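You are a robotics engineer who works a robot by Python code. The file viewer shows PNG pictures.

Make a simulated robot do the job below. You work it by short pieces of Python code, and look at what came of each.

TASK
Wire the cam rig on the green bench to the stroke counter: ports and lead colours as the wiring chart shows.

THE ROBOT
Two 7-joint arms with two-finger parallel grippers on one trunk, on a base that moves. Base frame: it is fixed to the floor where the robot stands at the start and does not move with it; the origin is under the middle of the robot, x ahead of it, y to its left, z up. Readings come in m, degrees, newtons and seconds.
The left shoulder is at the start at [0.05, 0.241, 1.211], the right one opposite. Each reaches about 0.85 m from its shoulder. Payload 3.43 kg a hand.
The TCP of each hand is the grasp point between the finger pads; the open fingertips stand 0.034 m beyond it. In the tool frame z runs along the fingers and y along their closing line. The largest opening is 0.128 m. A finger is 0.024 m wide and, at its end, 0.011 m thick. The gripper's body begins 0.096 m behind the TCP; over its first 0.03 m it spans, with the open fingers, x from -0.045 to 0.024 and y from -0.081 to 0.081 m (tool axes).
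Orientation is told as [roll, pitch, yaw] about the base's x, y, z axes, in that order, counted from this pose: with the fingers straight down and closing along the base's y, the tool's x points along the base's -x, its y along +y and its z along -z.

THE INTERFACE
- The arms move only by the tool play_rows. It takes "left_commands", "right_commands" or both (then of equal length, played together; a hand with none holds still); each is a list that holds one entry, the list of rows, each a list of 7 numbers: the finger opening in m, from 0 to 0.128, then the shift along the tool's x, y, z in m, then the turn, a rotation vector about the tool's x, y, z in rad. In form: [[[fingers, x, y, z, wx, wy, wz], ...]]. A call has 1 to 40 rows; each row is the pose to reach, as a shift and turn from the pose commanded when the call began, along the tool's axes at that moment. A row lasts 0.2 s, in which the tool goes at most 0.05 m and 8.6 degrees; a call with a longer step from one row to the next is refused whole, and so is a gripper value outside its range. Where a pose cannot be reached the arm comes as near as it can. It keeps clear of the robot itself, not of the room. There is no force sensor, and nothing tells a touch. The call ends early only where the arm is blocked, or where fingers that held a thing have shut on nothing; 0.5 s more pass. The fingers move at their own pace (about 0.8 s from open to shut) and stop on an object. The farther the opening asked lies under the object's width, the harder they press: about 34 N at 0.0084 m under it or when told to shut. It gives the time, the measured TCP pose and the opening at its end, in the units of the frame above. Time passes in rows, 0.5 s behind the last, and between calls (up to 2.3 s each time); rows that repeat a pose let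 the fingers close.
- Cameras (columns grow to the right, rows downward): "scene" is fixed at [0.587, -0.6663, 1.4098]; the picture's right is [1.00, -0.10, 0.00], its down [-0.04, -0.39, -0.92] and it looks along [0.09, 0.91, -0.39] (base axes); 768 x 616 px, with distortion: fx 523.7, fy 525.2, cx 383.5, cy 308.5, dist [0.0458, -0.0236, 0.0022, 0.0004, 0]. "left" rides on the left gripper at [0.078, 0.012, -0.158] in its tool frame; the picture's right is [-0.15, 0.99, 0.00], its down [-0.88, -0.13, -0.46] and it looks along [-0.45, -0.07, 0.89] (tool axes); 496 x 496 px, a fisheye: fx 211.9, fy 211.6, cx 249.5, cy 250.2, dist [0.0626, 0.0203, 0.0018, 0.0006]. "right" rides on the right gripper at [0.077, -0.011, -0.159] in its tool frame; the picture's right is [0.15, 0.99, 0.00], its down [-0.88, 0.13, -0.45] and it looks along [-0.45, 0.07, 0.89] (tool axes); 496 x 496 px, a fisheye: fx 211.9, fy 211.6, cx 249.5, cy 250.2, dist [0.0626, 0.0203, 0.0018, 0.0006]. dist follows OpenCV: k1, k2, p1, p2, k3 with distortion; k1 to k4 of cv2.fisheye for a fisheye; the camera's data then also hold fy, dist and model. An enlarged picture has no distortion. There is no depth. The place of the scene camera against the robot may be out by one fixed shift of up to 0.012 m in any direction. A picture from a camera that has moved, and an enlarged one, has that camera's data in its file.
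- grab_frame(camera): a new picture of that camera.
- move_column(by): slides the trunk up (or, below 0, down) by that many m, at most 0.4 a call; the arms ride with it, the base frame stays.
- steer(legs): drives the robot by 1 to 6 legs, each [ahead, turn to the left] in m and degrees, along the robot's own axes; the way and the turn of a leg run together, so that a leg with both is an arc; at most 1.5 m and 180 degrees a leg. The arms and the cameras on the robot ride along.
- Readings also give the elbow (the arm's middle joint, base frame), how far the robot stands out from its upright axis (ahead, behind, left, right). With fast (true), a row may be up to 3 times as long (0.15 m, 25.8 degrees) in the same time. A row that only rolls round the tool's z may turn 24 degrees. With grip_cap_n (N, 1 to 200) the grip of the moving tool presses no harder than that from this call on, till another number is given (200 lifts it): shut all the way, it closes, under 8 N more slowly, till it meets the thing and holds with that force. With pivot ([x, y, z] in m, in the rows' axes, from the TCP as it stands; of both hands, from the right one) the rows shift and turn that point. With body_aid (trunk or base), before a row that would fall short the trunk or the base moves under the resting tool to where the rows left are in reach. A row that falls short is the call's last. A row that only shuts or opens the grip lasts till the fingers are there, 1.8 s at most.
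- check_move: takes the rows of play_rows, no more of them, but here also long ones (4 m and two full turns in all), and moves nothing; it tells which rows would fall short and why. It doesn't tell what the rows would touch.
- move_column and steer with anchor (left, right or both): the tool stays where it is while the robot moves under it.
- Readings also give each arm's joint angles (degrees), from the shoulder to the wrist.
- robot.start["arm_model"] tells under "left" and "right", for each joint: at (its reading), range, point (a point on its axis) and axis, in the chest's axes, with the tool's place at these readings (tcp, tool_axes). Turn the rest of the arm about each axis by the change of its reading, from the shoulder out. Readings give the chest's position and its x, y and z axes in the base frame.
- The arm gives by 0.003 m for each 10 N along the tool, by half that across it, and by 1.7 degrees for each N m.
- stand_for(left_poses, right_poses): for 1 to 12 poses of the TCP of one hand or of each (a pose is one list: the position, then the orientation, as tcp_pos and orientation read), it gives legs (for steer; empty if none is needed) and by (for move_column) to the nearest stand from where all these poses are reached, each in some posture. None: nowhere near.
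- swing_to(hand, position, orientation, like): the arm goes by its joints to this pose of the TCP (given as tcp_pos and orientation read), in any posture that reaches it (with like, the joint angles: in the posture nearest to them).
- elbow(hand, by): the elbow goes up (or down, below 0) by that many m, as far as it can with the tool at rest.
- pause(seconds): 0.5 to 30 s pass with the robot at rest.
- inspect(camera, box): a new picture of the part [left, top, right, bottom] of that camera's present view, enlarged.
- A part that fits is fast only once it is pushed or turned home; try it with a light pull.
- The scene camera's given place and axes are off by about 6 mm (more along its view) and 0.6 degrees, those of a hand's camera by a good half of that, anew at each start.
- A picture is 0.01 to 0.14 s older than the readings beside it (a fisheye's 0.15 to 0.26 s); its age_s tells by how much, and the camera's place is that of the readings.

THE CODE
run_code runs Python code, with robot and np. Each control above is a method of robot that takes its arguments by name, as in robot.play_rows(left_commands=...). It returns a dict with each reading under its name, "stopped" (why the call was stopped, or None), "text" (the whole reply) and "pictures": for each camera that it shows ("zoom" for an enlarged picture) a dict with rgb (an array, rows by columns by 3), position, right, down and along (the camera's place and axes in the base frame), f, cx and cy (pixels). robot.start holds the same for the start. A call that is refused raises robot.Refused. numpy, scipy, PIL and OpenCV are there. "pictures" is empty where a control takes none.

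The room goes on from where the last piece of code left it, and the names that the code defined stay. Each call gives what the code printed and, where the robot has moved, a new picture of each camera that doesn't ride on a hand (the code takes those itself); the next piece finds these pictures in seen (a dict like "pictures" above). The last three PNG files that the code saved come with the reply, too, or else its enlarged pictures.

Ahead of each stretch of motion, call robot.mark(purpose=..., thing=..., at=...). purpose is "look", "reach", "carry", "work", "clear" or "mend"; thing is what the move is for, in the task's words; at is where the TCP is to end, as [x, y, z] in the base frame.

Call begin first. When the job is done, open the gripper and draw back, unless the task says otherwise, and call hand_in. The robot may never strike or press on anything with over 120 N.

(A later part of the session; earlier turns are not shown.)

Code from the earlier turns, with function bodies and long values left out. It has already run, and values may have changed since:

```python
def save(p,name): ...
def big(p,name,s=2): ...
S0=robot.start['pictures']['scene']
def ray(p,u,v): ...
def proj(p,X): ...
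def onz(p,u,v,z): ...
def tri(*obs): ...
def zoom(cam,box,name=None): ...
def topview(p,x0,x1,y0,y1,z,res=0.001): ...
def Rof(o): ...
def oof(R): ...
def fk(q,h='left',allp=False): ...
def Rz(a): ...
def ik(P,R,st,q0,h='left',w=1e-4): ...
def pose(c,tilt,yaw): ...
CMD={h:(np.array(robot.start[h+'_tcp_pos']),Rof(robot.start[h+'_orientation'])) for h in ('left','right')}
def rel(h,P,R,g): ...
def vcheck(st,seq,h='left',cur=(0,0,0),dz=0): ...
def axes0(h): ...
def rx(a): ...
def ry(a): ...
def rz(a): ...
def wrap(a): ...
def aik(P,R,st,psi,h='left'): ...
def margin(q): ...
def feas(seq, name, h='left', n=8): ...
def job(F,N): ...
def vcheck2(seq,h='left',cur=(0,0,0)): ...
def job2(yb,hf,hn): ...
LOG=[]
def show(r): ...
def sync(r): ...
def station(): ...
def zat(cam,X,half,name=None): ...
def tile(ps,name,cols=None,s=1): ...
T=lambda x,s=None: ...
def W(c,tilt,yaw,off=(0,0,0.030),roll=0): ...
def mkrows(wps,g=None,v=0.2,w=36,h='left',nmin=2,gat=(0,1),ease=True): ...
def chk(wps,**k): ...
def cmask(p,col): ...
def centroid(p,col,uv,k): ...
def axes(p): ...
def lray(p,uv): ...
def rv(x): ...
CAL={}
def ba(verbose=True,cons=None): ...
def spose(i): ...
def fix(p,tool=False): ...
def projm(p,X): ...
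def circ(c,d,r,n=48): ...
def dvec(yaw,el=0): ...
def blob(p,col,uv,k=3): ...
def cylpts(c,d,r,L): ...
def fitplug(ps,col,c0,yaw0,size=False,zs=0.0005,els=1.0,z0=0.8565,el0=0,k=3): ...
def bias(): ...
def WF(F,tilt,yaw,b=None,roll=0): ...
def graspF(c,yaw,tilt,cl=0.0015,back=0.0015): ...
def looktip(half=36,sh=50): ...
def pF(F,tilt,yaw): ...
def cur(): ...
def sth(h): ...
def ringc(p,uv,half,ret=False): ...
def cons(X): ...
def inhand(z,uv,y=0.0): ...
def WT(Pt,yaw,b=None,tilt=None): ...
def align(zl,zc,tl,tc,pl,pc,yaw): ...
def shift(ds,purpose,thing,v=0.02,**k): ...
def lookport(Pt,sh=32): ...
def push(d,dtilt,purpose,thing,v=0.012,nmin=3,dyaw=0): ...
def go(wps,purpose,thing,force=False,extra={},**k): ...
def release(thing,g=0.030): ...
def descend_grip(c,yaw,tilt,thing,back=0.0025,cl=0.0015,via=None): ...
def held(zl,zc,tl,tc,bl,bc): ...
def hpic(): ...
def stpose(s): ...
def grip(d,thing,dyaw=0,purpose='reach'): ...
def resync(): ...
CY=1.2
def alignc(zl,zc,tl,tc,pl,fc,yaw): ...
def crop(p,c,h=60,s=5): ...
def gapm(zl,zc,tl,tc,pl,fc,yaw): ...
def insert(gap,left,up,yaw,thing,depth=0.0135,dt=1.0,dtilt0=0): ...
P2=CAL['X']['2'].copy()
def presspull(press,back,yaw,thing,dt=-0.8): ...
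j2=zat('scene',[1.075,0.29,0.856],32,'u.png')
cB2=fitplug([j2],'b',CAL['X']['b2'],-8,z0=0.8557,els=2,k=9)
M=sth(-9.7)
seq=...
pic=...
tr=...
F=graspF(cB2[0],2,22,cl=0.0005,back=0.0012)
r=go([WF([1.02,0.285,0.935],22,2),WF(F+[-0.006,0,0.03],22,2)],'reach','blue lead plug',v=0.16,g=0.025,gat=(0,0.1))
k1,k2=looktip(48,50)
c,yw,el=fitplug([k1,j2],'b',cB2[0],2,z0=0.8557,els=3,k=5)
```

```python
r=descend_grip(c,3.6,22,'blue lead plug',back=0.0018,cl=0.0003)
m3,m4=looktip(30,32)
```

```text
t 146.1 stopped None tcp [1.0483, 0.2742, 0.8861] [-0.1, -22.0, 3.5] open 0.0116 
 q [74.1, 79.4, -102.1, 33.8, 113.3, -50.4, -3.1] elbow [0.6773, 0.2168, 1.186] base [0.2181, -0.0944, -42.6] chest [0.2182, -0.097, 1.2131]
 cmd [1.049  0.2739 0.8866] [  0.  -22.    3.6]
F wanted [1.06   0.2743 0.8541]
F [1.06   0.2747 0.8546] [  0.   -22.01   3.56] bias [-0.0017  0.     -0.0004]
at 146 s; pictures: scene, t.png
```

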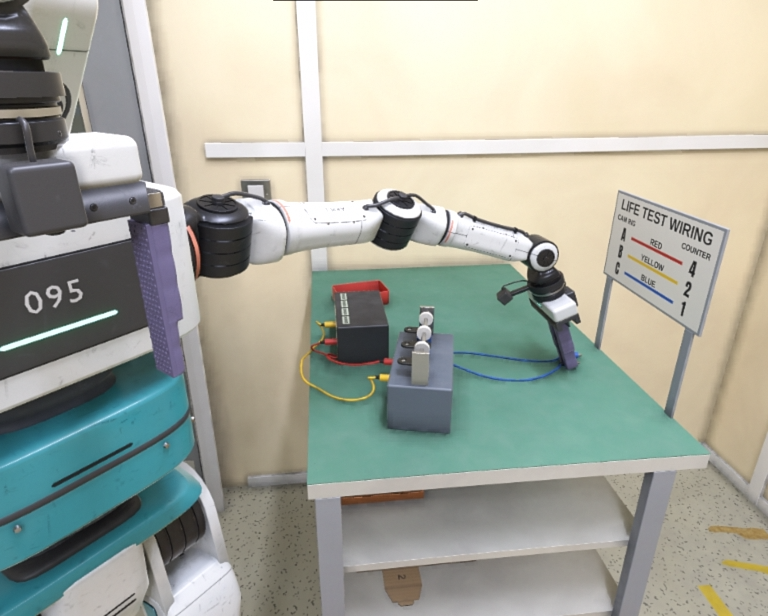

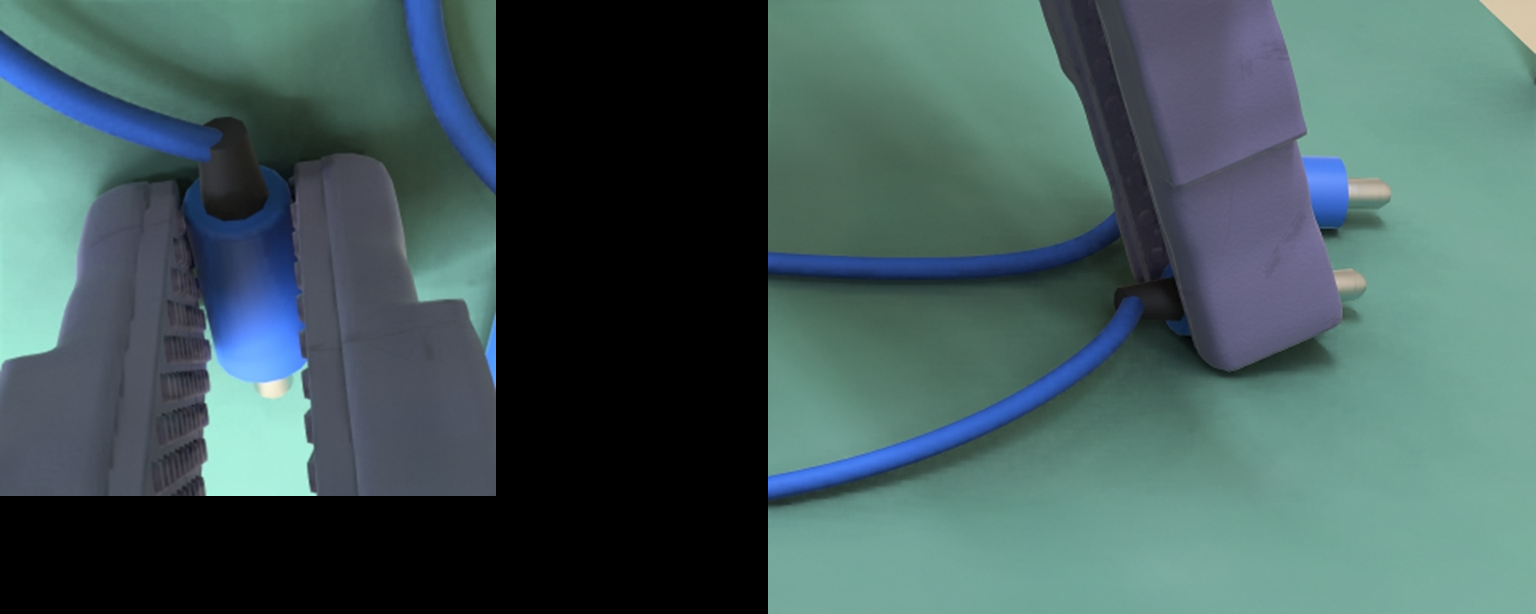

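```python
TIP,TILT=held(m3,m4,(273,389),(596,283),(223,136),(352,300))
r=go([WF([1.04,0.285,0.94],22,3),WF([0.98,0.34,1.08],22,2),WF([0.90,0.385,1.18],22,0)],'carry','blue lead plug',v=0.14)
m3,m4=looktip(30,32);big(LOG[-1]['pic'],'l.png');zoom('scene',[330,170,630,410],'s.png')
```

```text
tip [-0.0219 -0.0001  0.0411] [0.0002, 0.0002] boot [0.0201 0.     0.0235] [0.0, 0.0] len 0.0455 tilt needed 22.8 yaw -0.1
t 149.8 stopped None tcp [0.8898, 0.3861, 1.211] [0.1, -22.1, 0.2] open 0.0116 
 q [97.5, 98.6, -36.8, 57.2, 52.8, -115.0, -14.7] elbow [0.5997, 0.298, 1.2251] base [0.2181, -0.0944, -42.6] chest [0.2186, -0.0969, 1.2134]
 cmd [0.8873 0.385  1.2115] [  0. -22.   0.]
F [0.9023 0.3851 1.1797] [  0.13 -22.     0.17] bias [ 0.0023  0.0001 -0.0003]
at 150 s; pictures: scene, t.png, l.png, s.png
```

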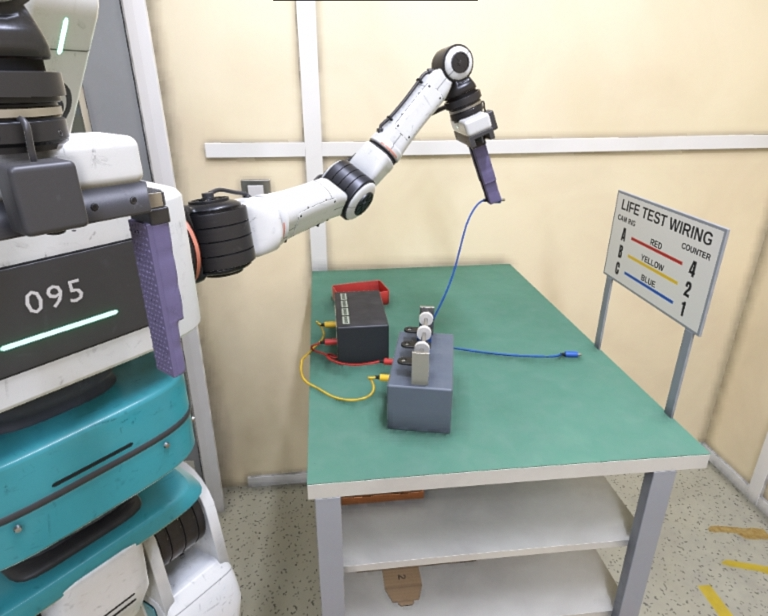

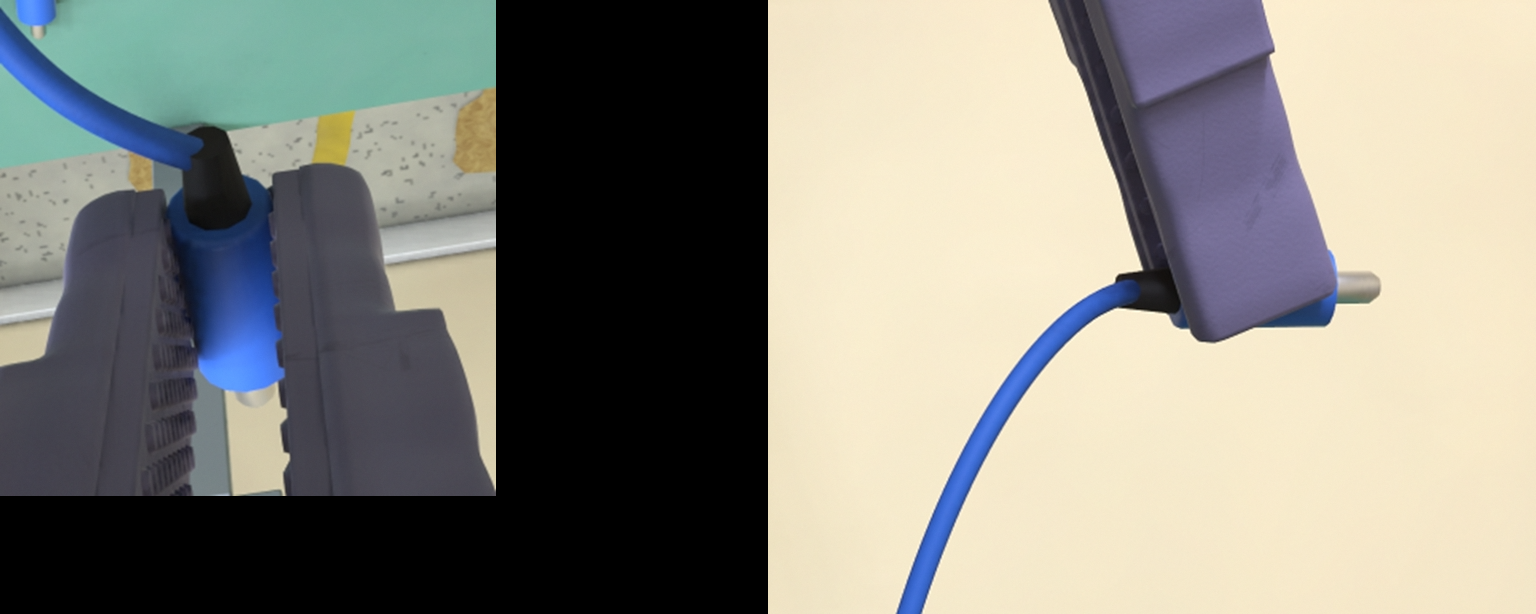

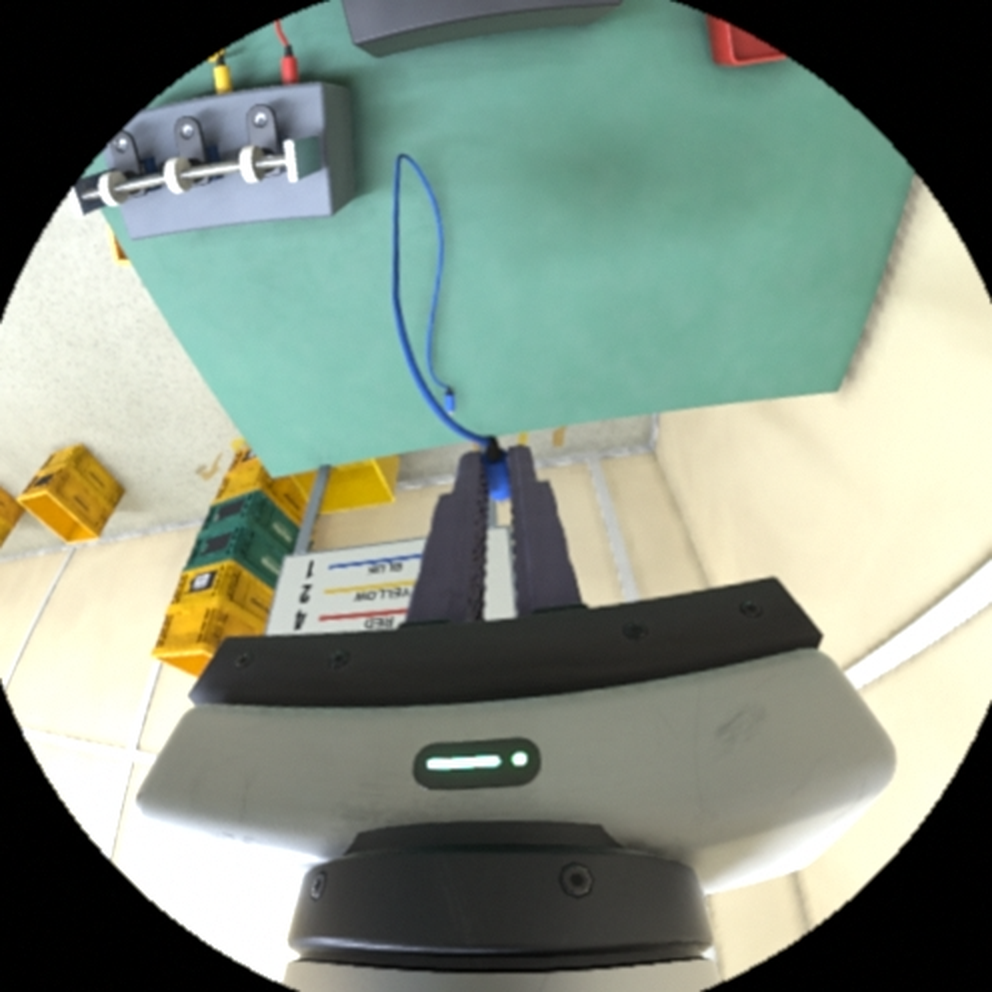

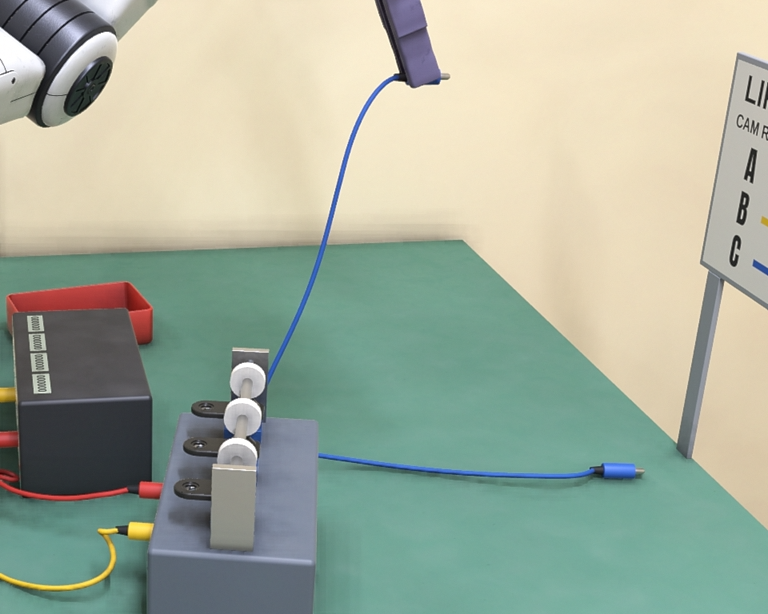

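```python
TIP,TILT=held(m3,m4,(256,398),(611,287),(207,144),(352,292))
tl=22.5;ok=None
for hn in (-12,-9,-6):
    M=sth(hn)
    seq=[('',pF([0.90,0.385,1.18],tl,0),M),('',pF([0.7,0.40,1.19],tl,0),M),('',pF([0.54,0.41,1.17],tl,0),M),('',pF([0.51,0.44,0.97],tl,0),M),('p1',pF([0.53,0.484,0.889],tl,1.2),M),('',pF([0.563,0.484,0.889],tl+1,1.2),M)]
    t=vcheck2(seq,cur=cur());print(hn,t)
    if ok is None and 'every' in t: ok=hn
assert ok is not None
hn=max(ok,-10)
robot.mark(purpose='carry',thing='blue lead plug',at=[float(x) for x in CMD['left'][0]])
r=robot.steer(legs=[[0,hn-cur()[2]]],anchor='left');sync(r);show(r);station();resync()
wp=[WF([0.7,0.40,1.19],tl,0),WF([0.54,0.41,1.17],tl,0)]
print(chk(wp+[WF([0.51,0.44,0.97],tl,0),WF([0.53,0.484,0.889],tl,1.2),WF([0.563,0.484,0.889],tl+1,1.2)],v=0.12))
```

```text
tip [-0.0213  0.      0.0406] [0.0001, 0.0001] boot [0.0202 0.0002 0.0237] [0.0002, 0.0002] len 0.0449 tilt needed 22.1 yaw -0.2
-12 every row is in reach
-9 every row is in reach
-6 every row is in reach
t 155.4 stopped None tcp [0.8852, 0.3917, 1.2118] [0.1, -21.9, 0.8] open 0.0116 
 q [101.7, 46.9, -43.8, 34.1, 49.3, -103.2, -12.0] elbow [0.5519, 0.3108, 1.2731] base [0.2155, -0.0996, -9.3] chest [0.2185, -0.0968, 1.2135]
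 cmd [0.8852 0.3917 1.2118] [  0.1 -21.9   0.8]
(31, 'every row is in reach')
at 155 s; pictures: scene
```

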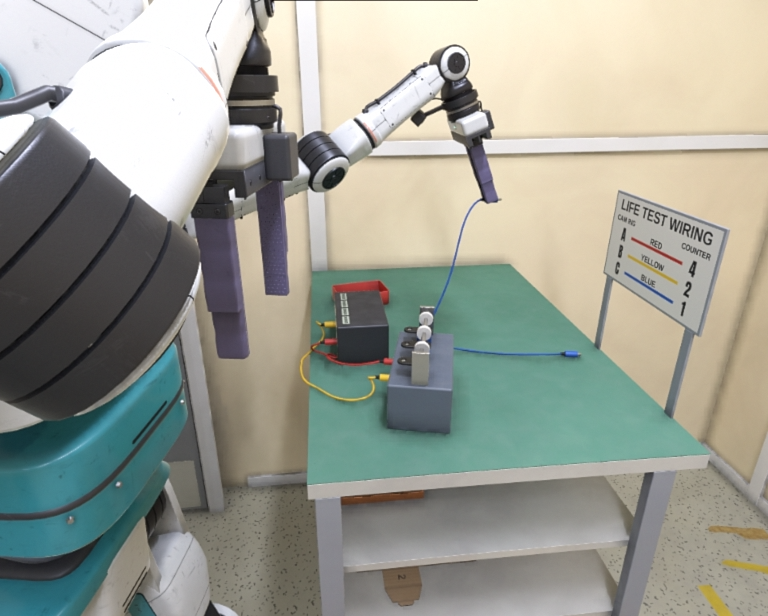

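```python
r=go([WF([0.7,0.40,1.19],tl,0),WF([0.54,0.41,1.17],tl,0),WF([0.515,0.425,1.0],tl,0)],'carry','blue lead plug',v=0.13)
m3,m4=looktip(30,32);big(LOG[-1]['pic'],'l.png');zoom('scene',[280,230,600,430],'s.png')
```

```text
t 160.5 stopped None tcp [0.5001, 0.4246, 1.0312] [-0.3, -22.6, 0.1] open 0.0116 
 q [93.8, 141.0, -83.2, 126.1, 95.3, -76.6, -5.4] elbow [0.116, 0.3785, 1.1999] base [0.2155, -0.0996, -9.3] chest [0.2185, -0.0969, 1.2133]
 cmd [0.502  0.425  1.0314] [  0.  -22.5   0. ]
F [0.5123 0.4241 0.9992] [ -0.21 -22.58   0.08] bias [-0.0027 -0.0009 -0.0008]
at 160 s; pictures: scene, t.png, l.png, s.png
```

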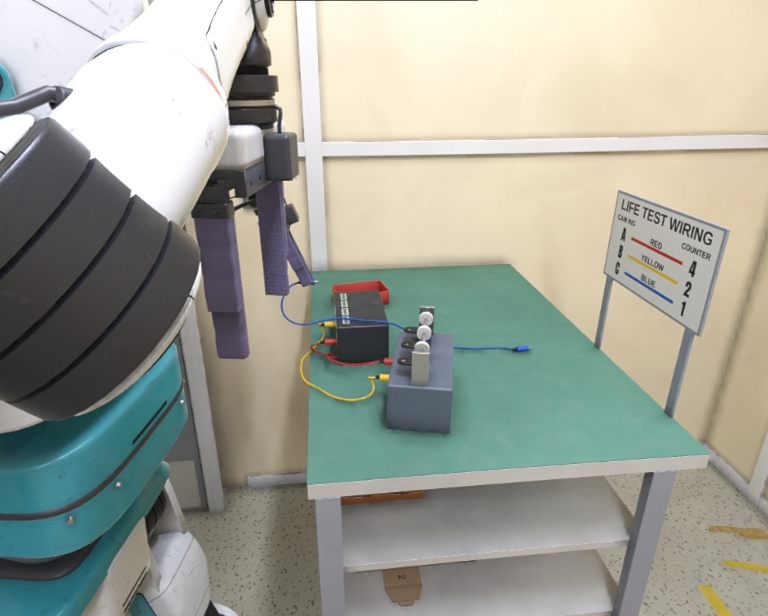

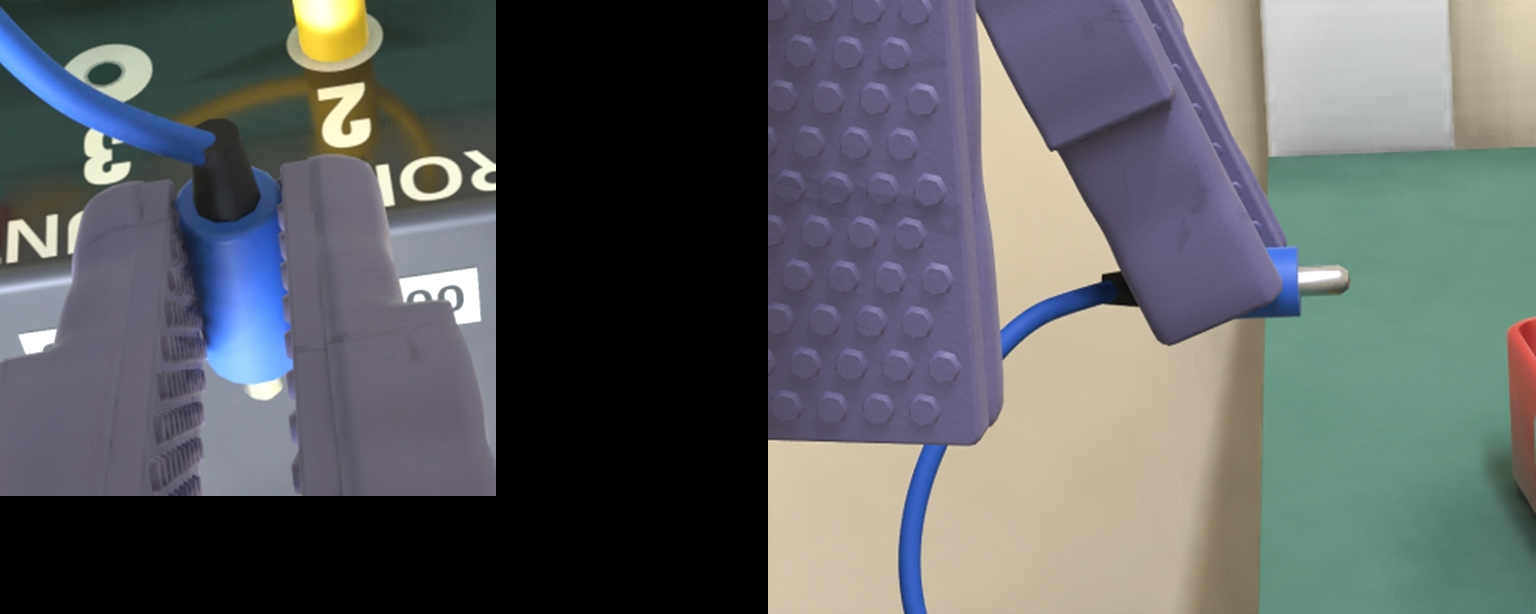

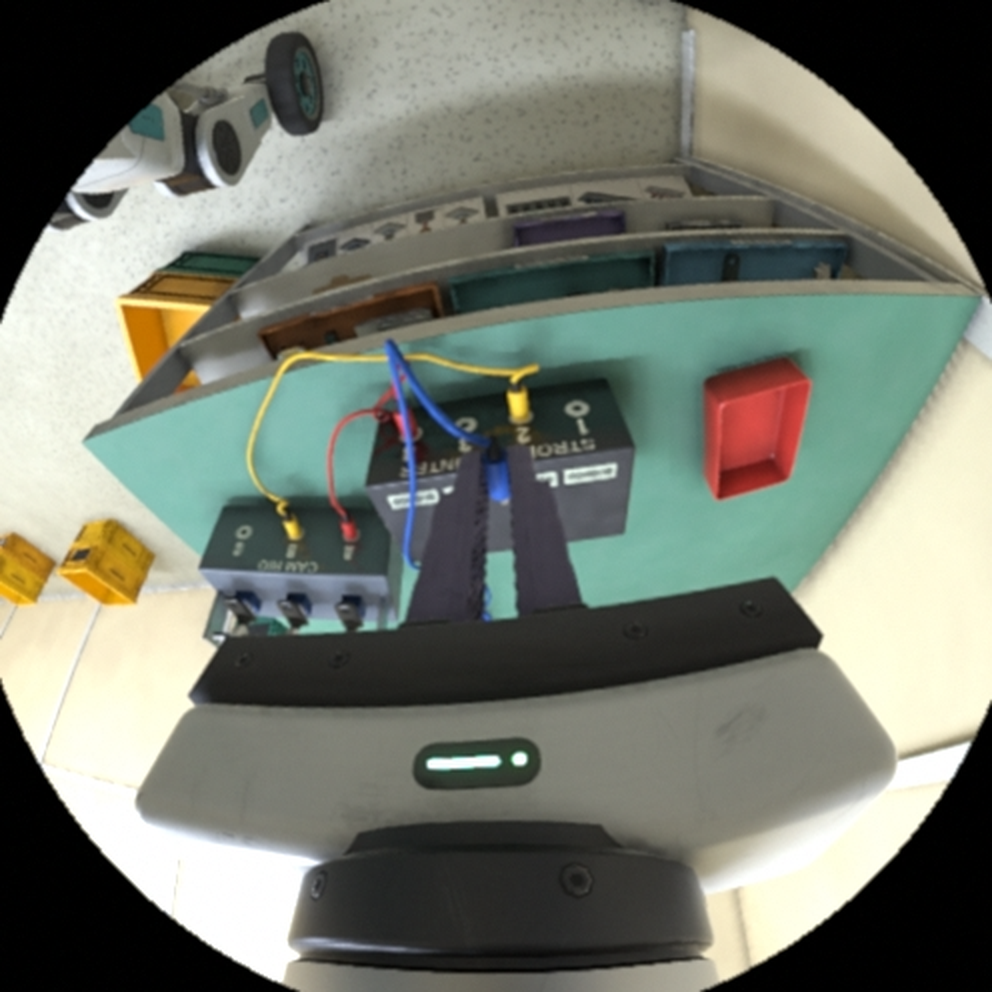

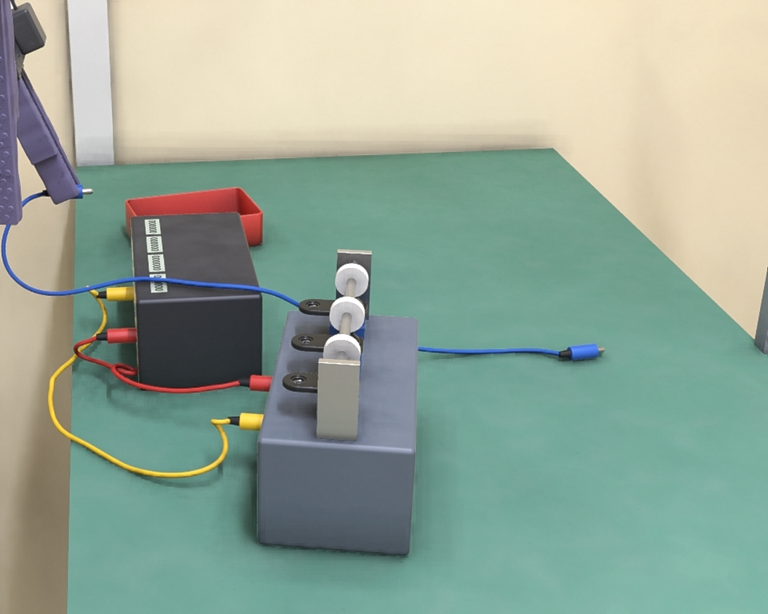

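```python
TIP2,TILT=held(m3,m4,(264,391),(580,279),(217,137),(335,290));TIP=(TIP+TIP2)/2;print(TIP)
P1=CAL['X']['1'].copy();P1[2]=0.8902;n=dvec(CY)
r=go([WF([0.52,0.488,0.935],tl,1),WT(P1-0.010*n,CY,[-0.002,-0.001,-0.0008])],'carry','blue lead plug',v=0.09)
s1,s2=lookport(P1,24);big(LOG[-1]['pic'],'l.png');zoom('scene',[270,260,570,440],'s.png')
```

```text
tip [-0.0222 -0.      0.0408] [0.0004, 0.0004] boot [0.0195 0.0003 0.024 ] [0.0002, 0.0002] len 0.0449 tilt needed 21.9 yaw -0.4
[-0.0218 -0.      0.0407]
t 162.9 stopped None tcp [0.5249, 0.485, 0.9201] [-0.1, -22.0, 1.5] open 0.0116 
 q [98.4, 133.8, -105.7, 110.5, 86.0, -61.6, -12.8] elbow [0.1499, 0.3995, 1.1794] base [0.2155, -0.0996, -9.3] chest [0.2174, -0.0971, 1.2129]
 cmd [0.5243 0.4839 0.9206] [  0.  -21.9   1.2]
tip [0.5601 0.4855 0.8907] tip-port [-7.6306  1.7137  0.521 ] tip-cmd [ 0.3672  0.9232 -0.279 ] [ -0.11 -21.98   1.45]
at 163 s; pictures: scene, t.png, l.png, s.png
```

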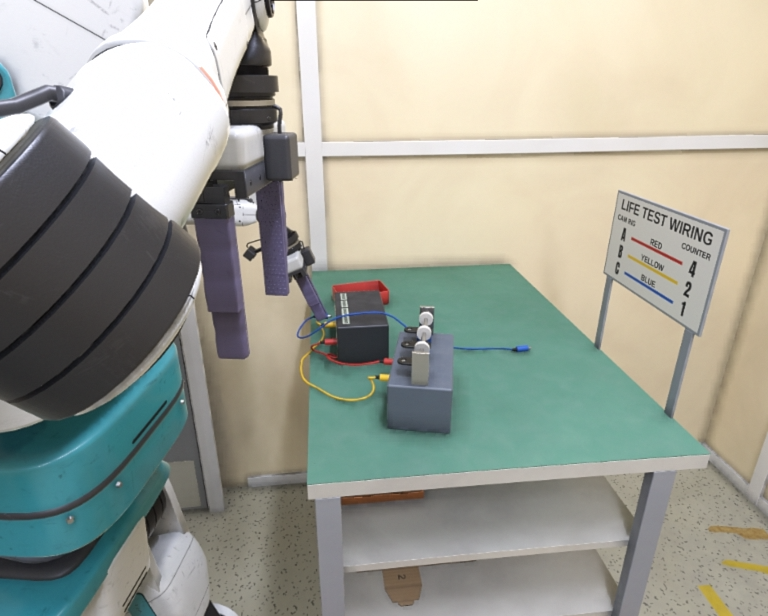

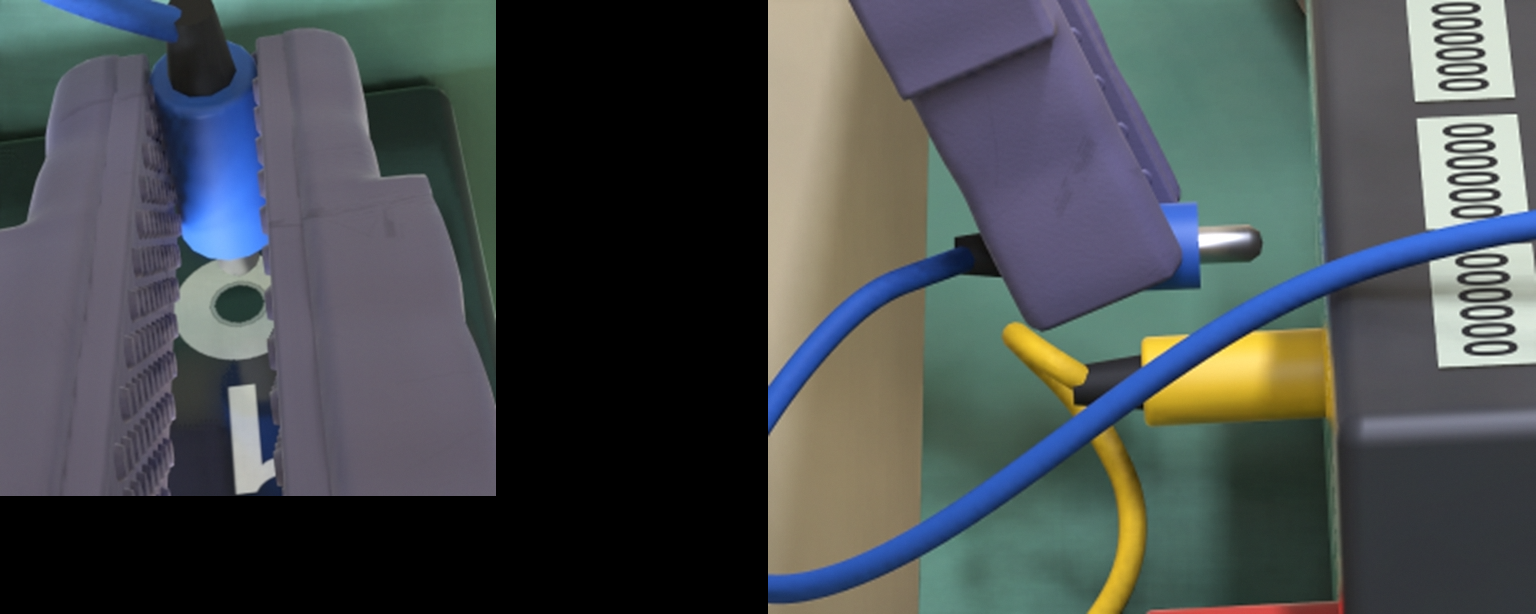

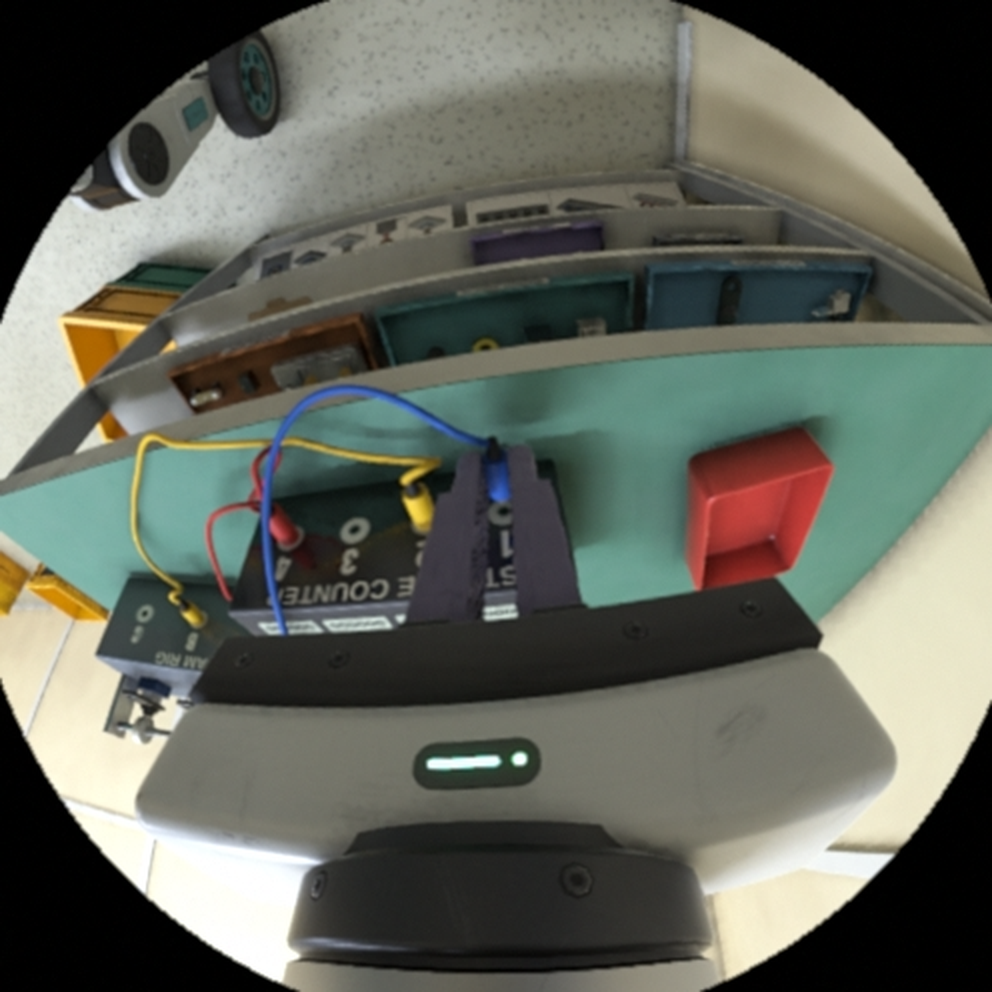

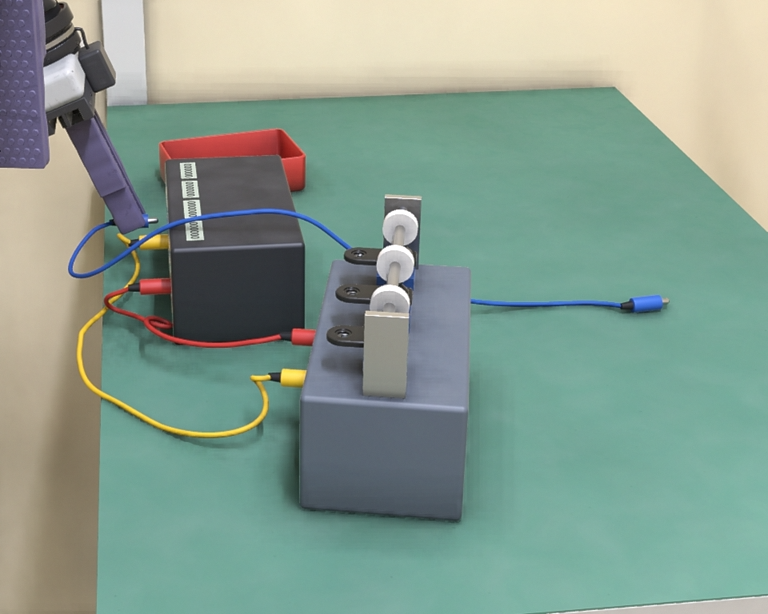

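```python
d=alignc(s1,s2,(239,268),(492,243),(239,303),(551,245),CY);gapm(s1,s2,(239,268),(493,243),(239,303),(551,245),CY)
o,dd=ray(fix(s2),557,373);print('yellow axis at port 2',o+dd*(P2[1]-o[1])/dd[1])
o,dd=ray(fix(s2),492,243);print('tip in scene',o+dd*(P1[1]-d[1]-o[1])/dd[1])
tile([crop(s1,(240,285),60,5),crop(s2,(520,245),60,5)],'t.png')
```

```text
tip [0.5601 0.4853 0.8908] [0.0001, 0.0001] in tool [-0.0218 -0.0002  0.0406] port [0.5687 0.4846 0.8897] port-tip (along,left,up) mm [ 8.66 -0.96 -1.06]
[array([0.5601, 0.4854, 0.8909]), array([0.5687, 0.4846, 0.8897])] [ 8.6  -1.   -1.16]
yellow axis at port 2 [0.5693 0.44   0.8901]
tip in scene [0.56   0.4846 0.891 ]
at 163 s; pictures: t.png
```

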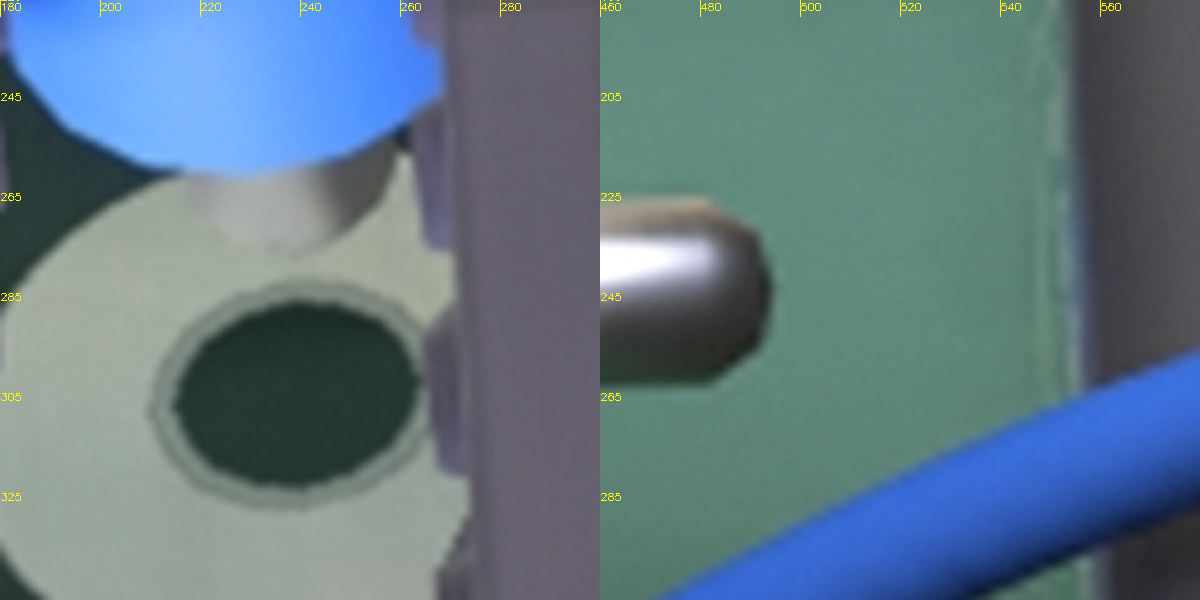

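```python
r=insert(0.0086,-0.0009,-0.0009,CY,'blue lead plug into counter port 1',depth=0.0155,dt=1.5)
s1,s2=lookport(P1,24);zoom('scene',[325,275,405,370],'s.png')
```

```text
t 165.0 stopped None tcp [0.5415, 0.4848, 0.9186] [0.2, -22.6, 1.5] open 0.0116 
 q [98.7, 130.8, -106.7, 109.3, 85.2, -60.1, -10.7] elbow [0.164, 0.4076, 1.177] base [0.2154, -0.0996, -9.3] chest [0.2168, -0.0976, 1.2129]
 cmd [0.5477 0.4835 0.9188] [  0.  -23.4   1.2]
tip [0.5772 0.4849 0.8899] tip-port [ 9.4813  1.0671 -0.2927] tip-cmd [-6.6345  0.6716 -0.1927] [  0.18 -22.58   1.41]
at 165 s; pictures: scene, t.png, s.png
```

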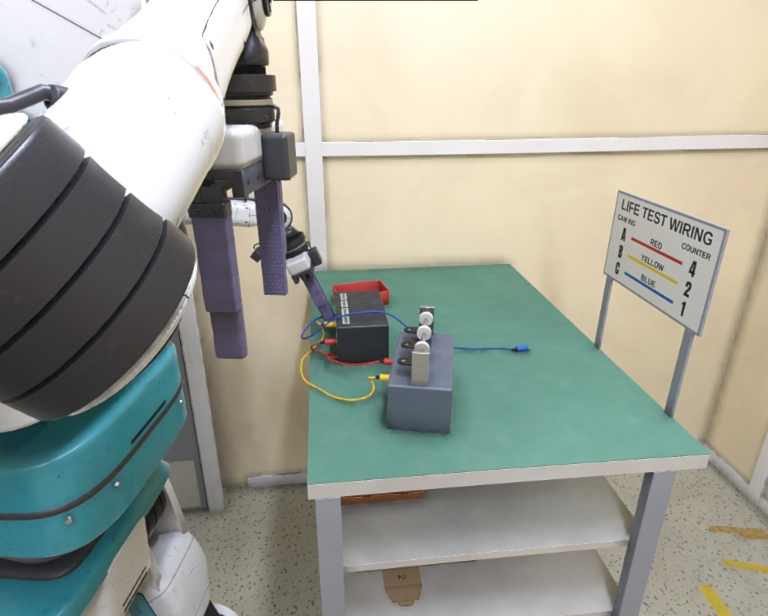

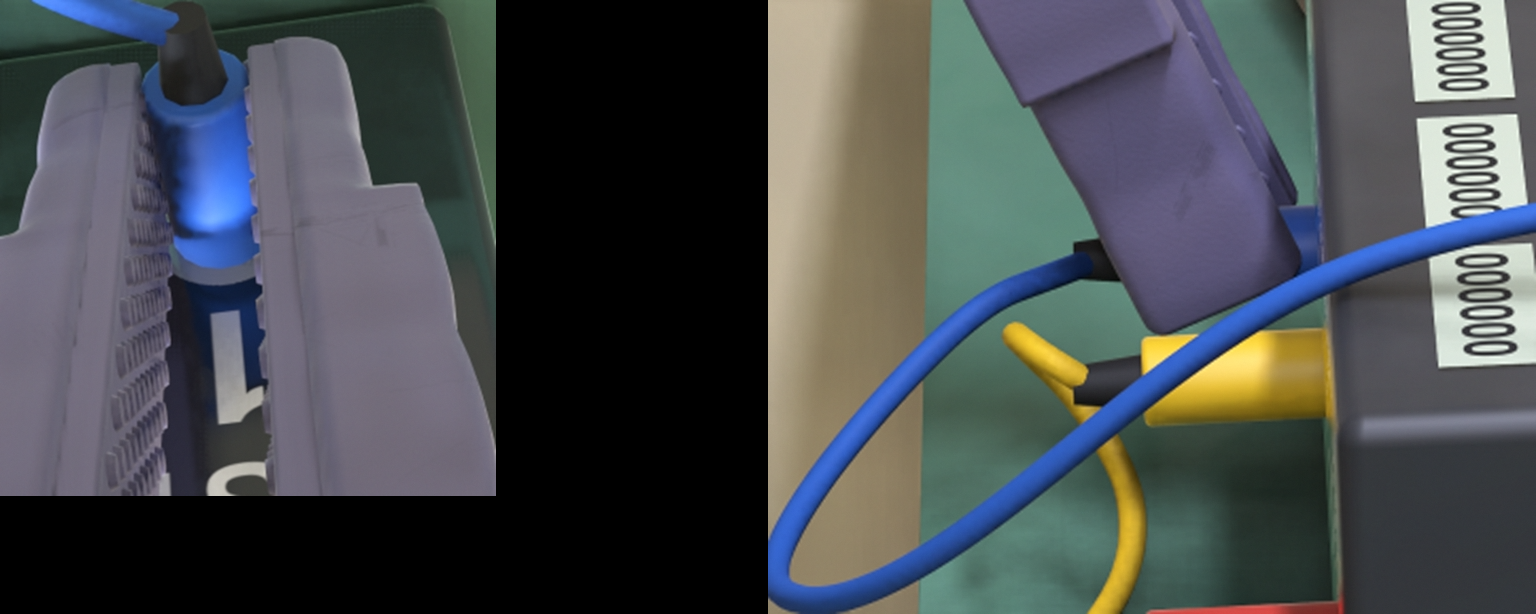

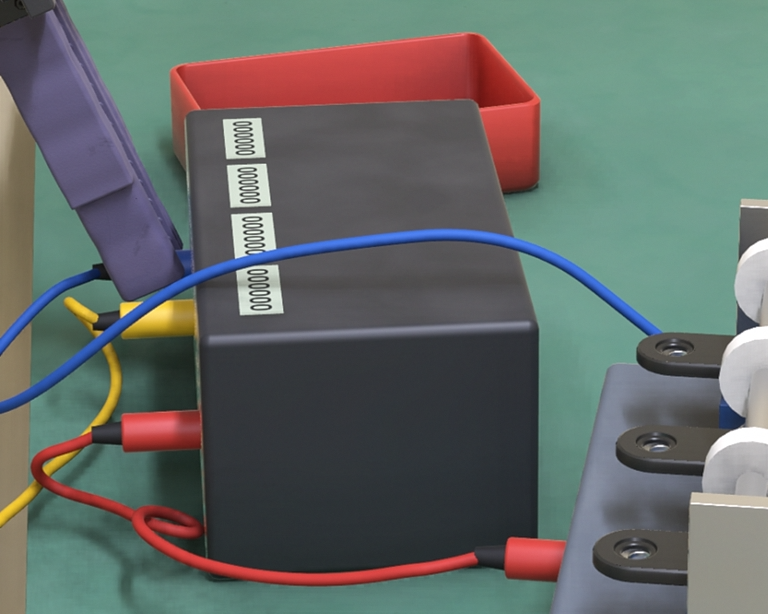

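```python
r=push(-0.0077*n,-1.0,'work','blue lead plug in counter port 1, light pull',v=0.02,nmin=2)
s1,s2=lookport(P1,24)
c0=onz(fix(S0),521,348,0.8557);j2=zat('scene',c0,32,'u.png')
cB1=fitplug([j2],'b',c0,0,z0=0.8557,els=2,k=9)
M=sth(-9.3)
for hf in (-33,-38,-42):
  for tl in (12,15,18):
    Fs=sth(hf);N=sth(-13)
    seq=[('',pF([0.54,0.484,0.97],20,0),M),('',pF([0.62,0.46,1.02],18,0),M),('',pF([0.85,0.38,1.0],tl,0),M),('',pF([0.85,0.38,1.0],tl,0),Fs),('b1',pF([cB1[0][0],cB1[0][1],0.853],tl,cB1[1]),Fs),('',pF([0.96,0.35,1.0],tl,0),Fs),('',pF([0.85,0.37,1.18],tl,0),Fs),('',pF([0.85,0.37,1.18],tl,0),N),('',pF([0.62,0.3,1.22],tl,0),N),('',pF([0.60,0.15,1.1],tl,-12),N),('C',pF([0.635,0.139,0.889],tl,-12.5),N),('',pF([0.665,0.133,0.889],tl+1,-12.5),N)]
    print(hf,tl,vcheck2(seq,cur=cur())[:150])
```

```text
t 165.6 stopped None tcp [0.5415, 0.4846, 0.9186] [0.4, -22.7, 1.3] open 0.0116 
 q [98.3, 131.2, -106.4, 109.9, 84.9, -60.0, -10.3] elbow [0.1638, 0.4086, 1.1808] base [0.2157, -0.0996, -9.3] chest [0.2177, -0.096, 1.2129]
 cmd [0.5405 0.4833 0.9194] [  0.  -22.4   1.2]
tip [0.5771 0.4845 0.8894] tip-port [ 9.3432  0.6868 -0.7912] tip-cmd [ 0.9257  0.4526 -0.6912] [  0.42 -22.59   1.33]
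plug [0.9831 0.3493 0.8556] yaw 4.3 el 2.0 r 6.50 L 26.00 off [ 0.02  0.1  -1.08] rms 0.46
-33 12 left hand would fall short: row 7, 8, 9, 10 (row 7: joint 6 at its end (1 is at the shoulder); short by 0.046 m and 0.0 degrees; another posture of th
-33 15 every row is in reach
-33 18 left hand would fall short: row 11 (row 11: joint 4 at its end (1 is at the shoulder); short by 0.149 m and 0.0 degrees; another posture of the arm re
-38 12 every row is in reach
-38 15 every row is in reach
-38 18 left hand would fall short: row 11 (row 11: joint 4 at its end (1 is at the shoulder); short by 0.16 m and 0.0 degrees; another posture of the arm rea
-42 12 every row is in reach
-42 15 every row is in reach
-42 18 left hand would fall short: row 11 (row 11: joint 4 at its end (1 is at the shoulder); short by 0.15 m and 0.0 degrees; another posture of the arm rea
at 166 s; pictures: scene, t.png, u.png
```

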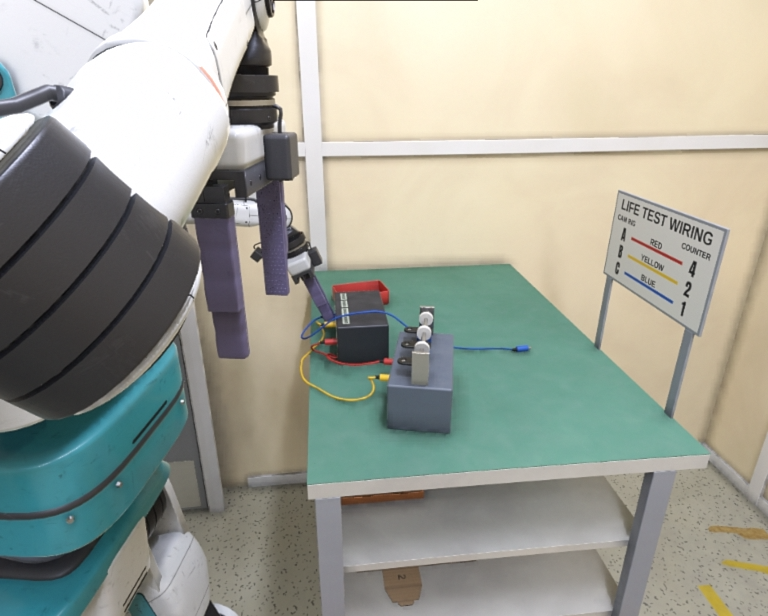

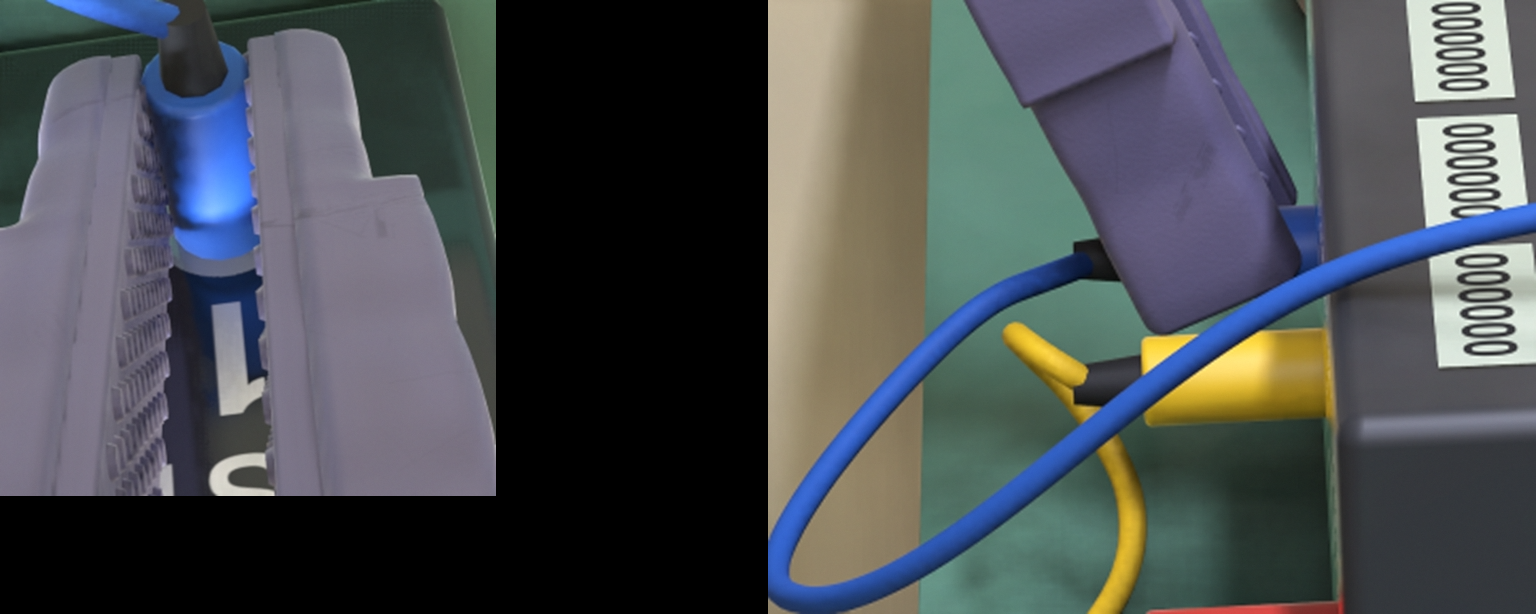

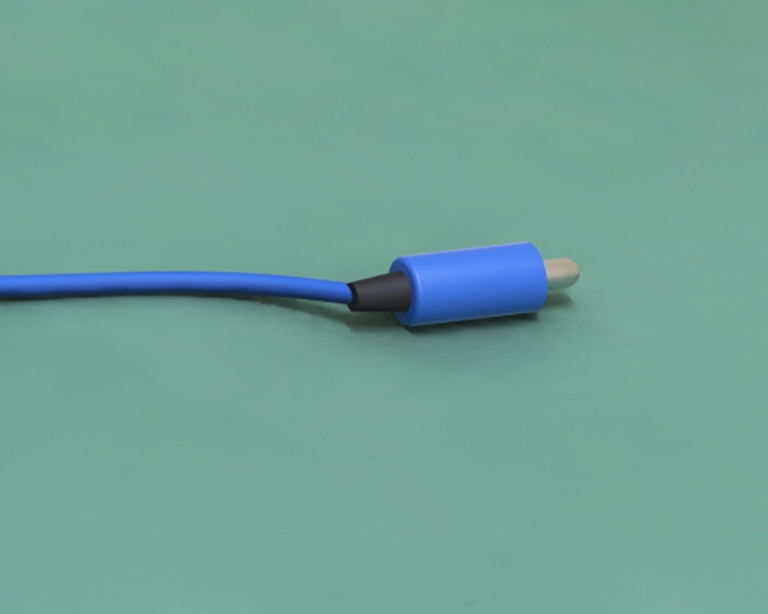

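```python
tl=14
r=release('blue lead plug in port 1',0.028)
r=go([WF([0.545,0.484,0.925],21,1),WF([0.55,0.48,0.985],19,1),WF([0.64,0.455,1.025],17,2),WF([0.85,0.385,1.0],tl,4)],'reach','blue lead, other plug',v=0.2)
zoom('scene',[270,280,470,440],'s.png')
robot.mark(purpose='reach',thing='blue lead, other plug',at=[float(x) for x in CMD['left'][0]])
r=robot.steer(legs=[[0,-28.5]],anchor='left');sync(r);show(r);station();resync()
F=graspF(cB1[0],6,tl,cl=0.0005,back=0.002)
r=go([WF(F+[-0.006,0,0.03],tl,6)],'reach','blue lead, other plug',v=0.15)
k1,k2=looktip(48,50);big(LOG[-1]['pic'],'l.png')
c,yw,el=fitplug([k1,j2],'b',cB1[0],6,z0=0.8557,els=3,k=5)
```

```text
t 166.3 stopped None tcp [0.5403, 0.4826, 0.9181] [-0.2, -22.6, 1.1] open 0.0276 
 q [98.4, 131.1, -106.7, 109.6, 85.6, -60.0, -11.1] elbow [0.1638, 0.4086, 1.1808] base [0.2155, -0.0997, -9.3] chest [0.2175, -0.0964, 1.213]
 cmd [0.5405 0.4833 0.9194] [  0.  -22.4   1.2]
t 169.3 stopped None tcp [0.8421, 0.3817, 1.0315] [0.0, -14.0, 3.9] open 0.0276 
 q [89.2, 67.1, -78.8, 63.0, 82.8, -85.4, 8.6] elbow [0.4898, 0.3837, 1.2144] base [0.2155, -0.0996, -9.3] chest [0.2176, -0.0965, 1.2128]
 cmd [0.8418 0.3844 1.033 ] [ -0. -14.   4.]
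t 174.0 stopped None tcp [0.839, 0.3886, 1.0313] [-0.2, -14.1, 4.5] open 0.0276 
 q [88.2, 116.3, -80.5, 78.8, 88.2, -83.7, 4.5] elbow [0.483, 0.3648, 1.2215] base [0.2159, -0.0993, -37.7] chest [0.2175, -0.0964, 1.2126]
 cmd [0.839  0.3886 1.0313] [ -0.2 -14.1   4.5]
t 176.1 stopped None tcp [0.9681, 0.3466, 0.9155] [-0.1, -14.0, 5.8] open 0.0276 
 q [81.6, 86.5, -99.1, 43.1, 103.1, -63.8, -1.6] elbow [0.6237, 0.2863, 1.2036] base [0.2159, -0.0993, -37.7] chest [0.2174, -0.0964, 1.2126]
 cmd [0.967  0.3483 0.9157] [  0. -14.   6.]
F [0.9758 0.347  0.8825] [ -0.15 -13.95   5.8 ] bias [ 0.0007 -0.0022 -0.0002]
plug [0.983  0.3472 0.8559] yaw 8.2 el -0.4 r 6.50 L 26.00 off [-0.01  0.   -1.18 -0.63 -0.7  -0.52] rms 0.73
at 176 s; pictures: scene, s.png, t.png, l.png
```

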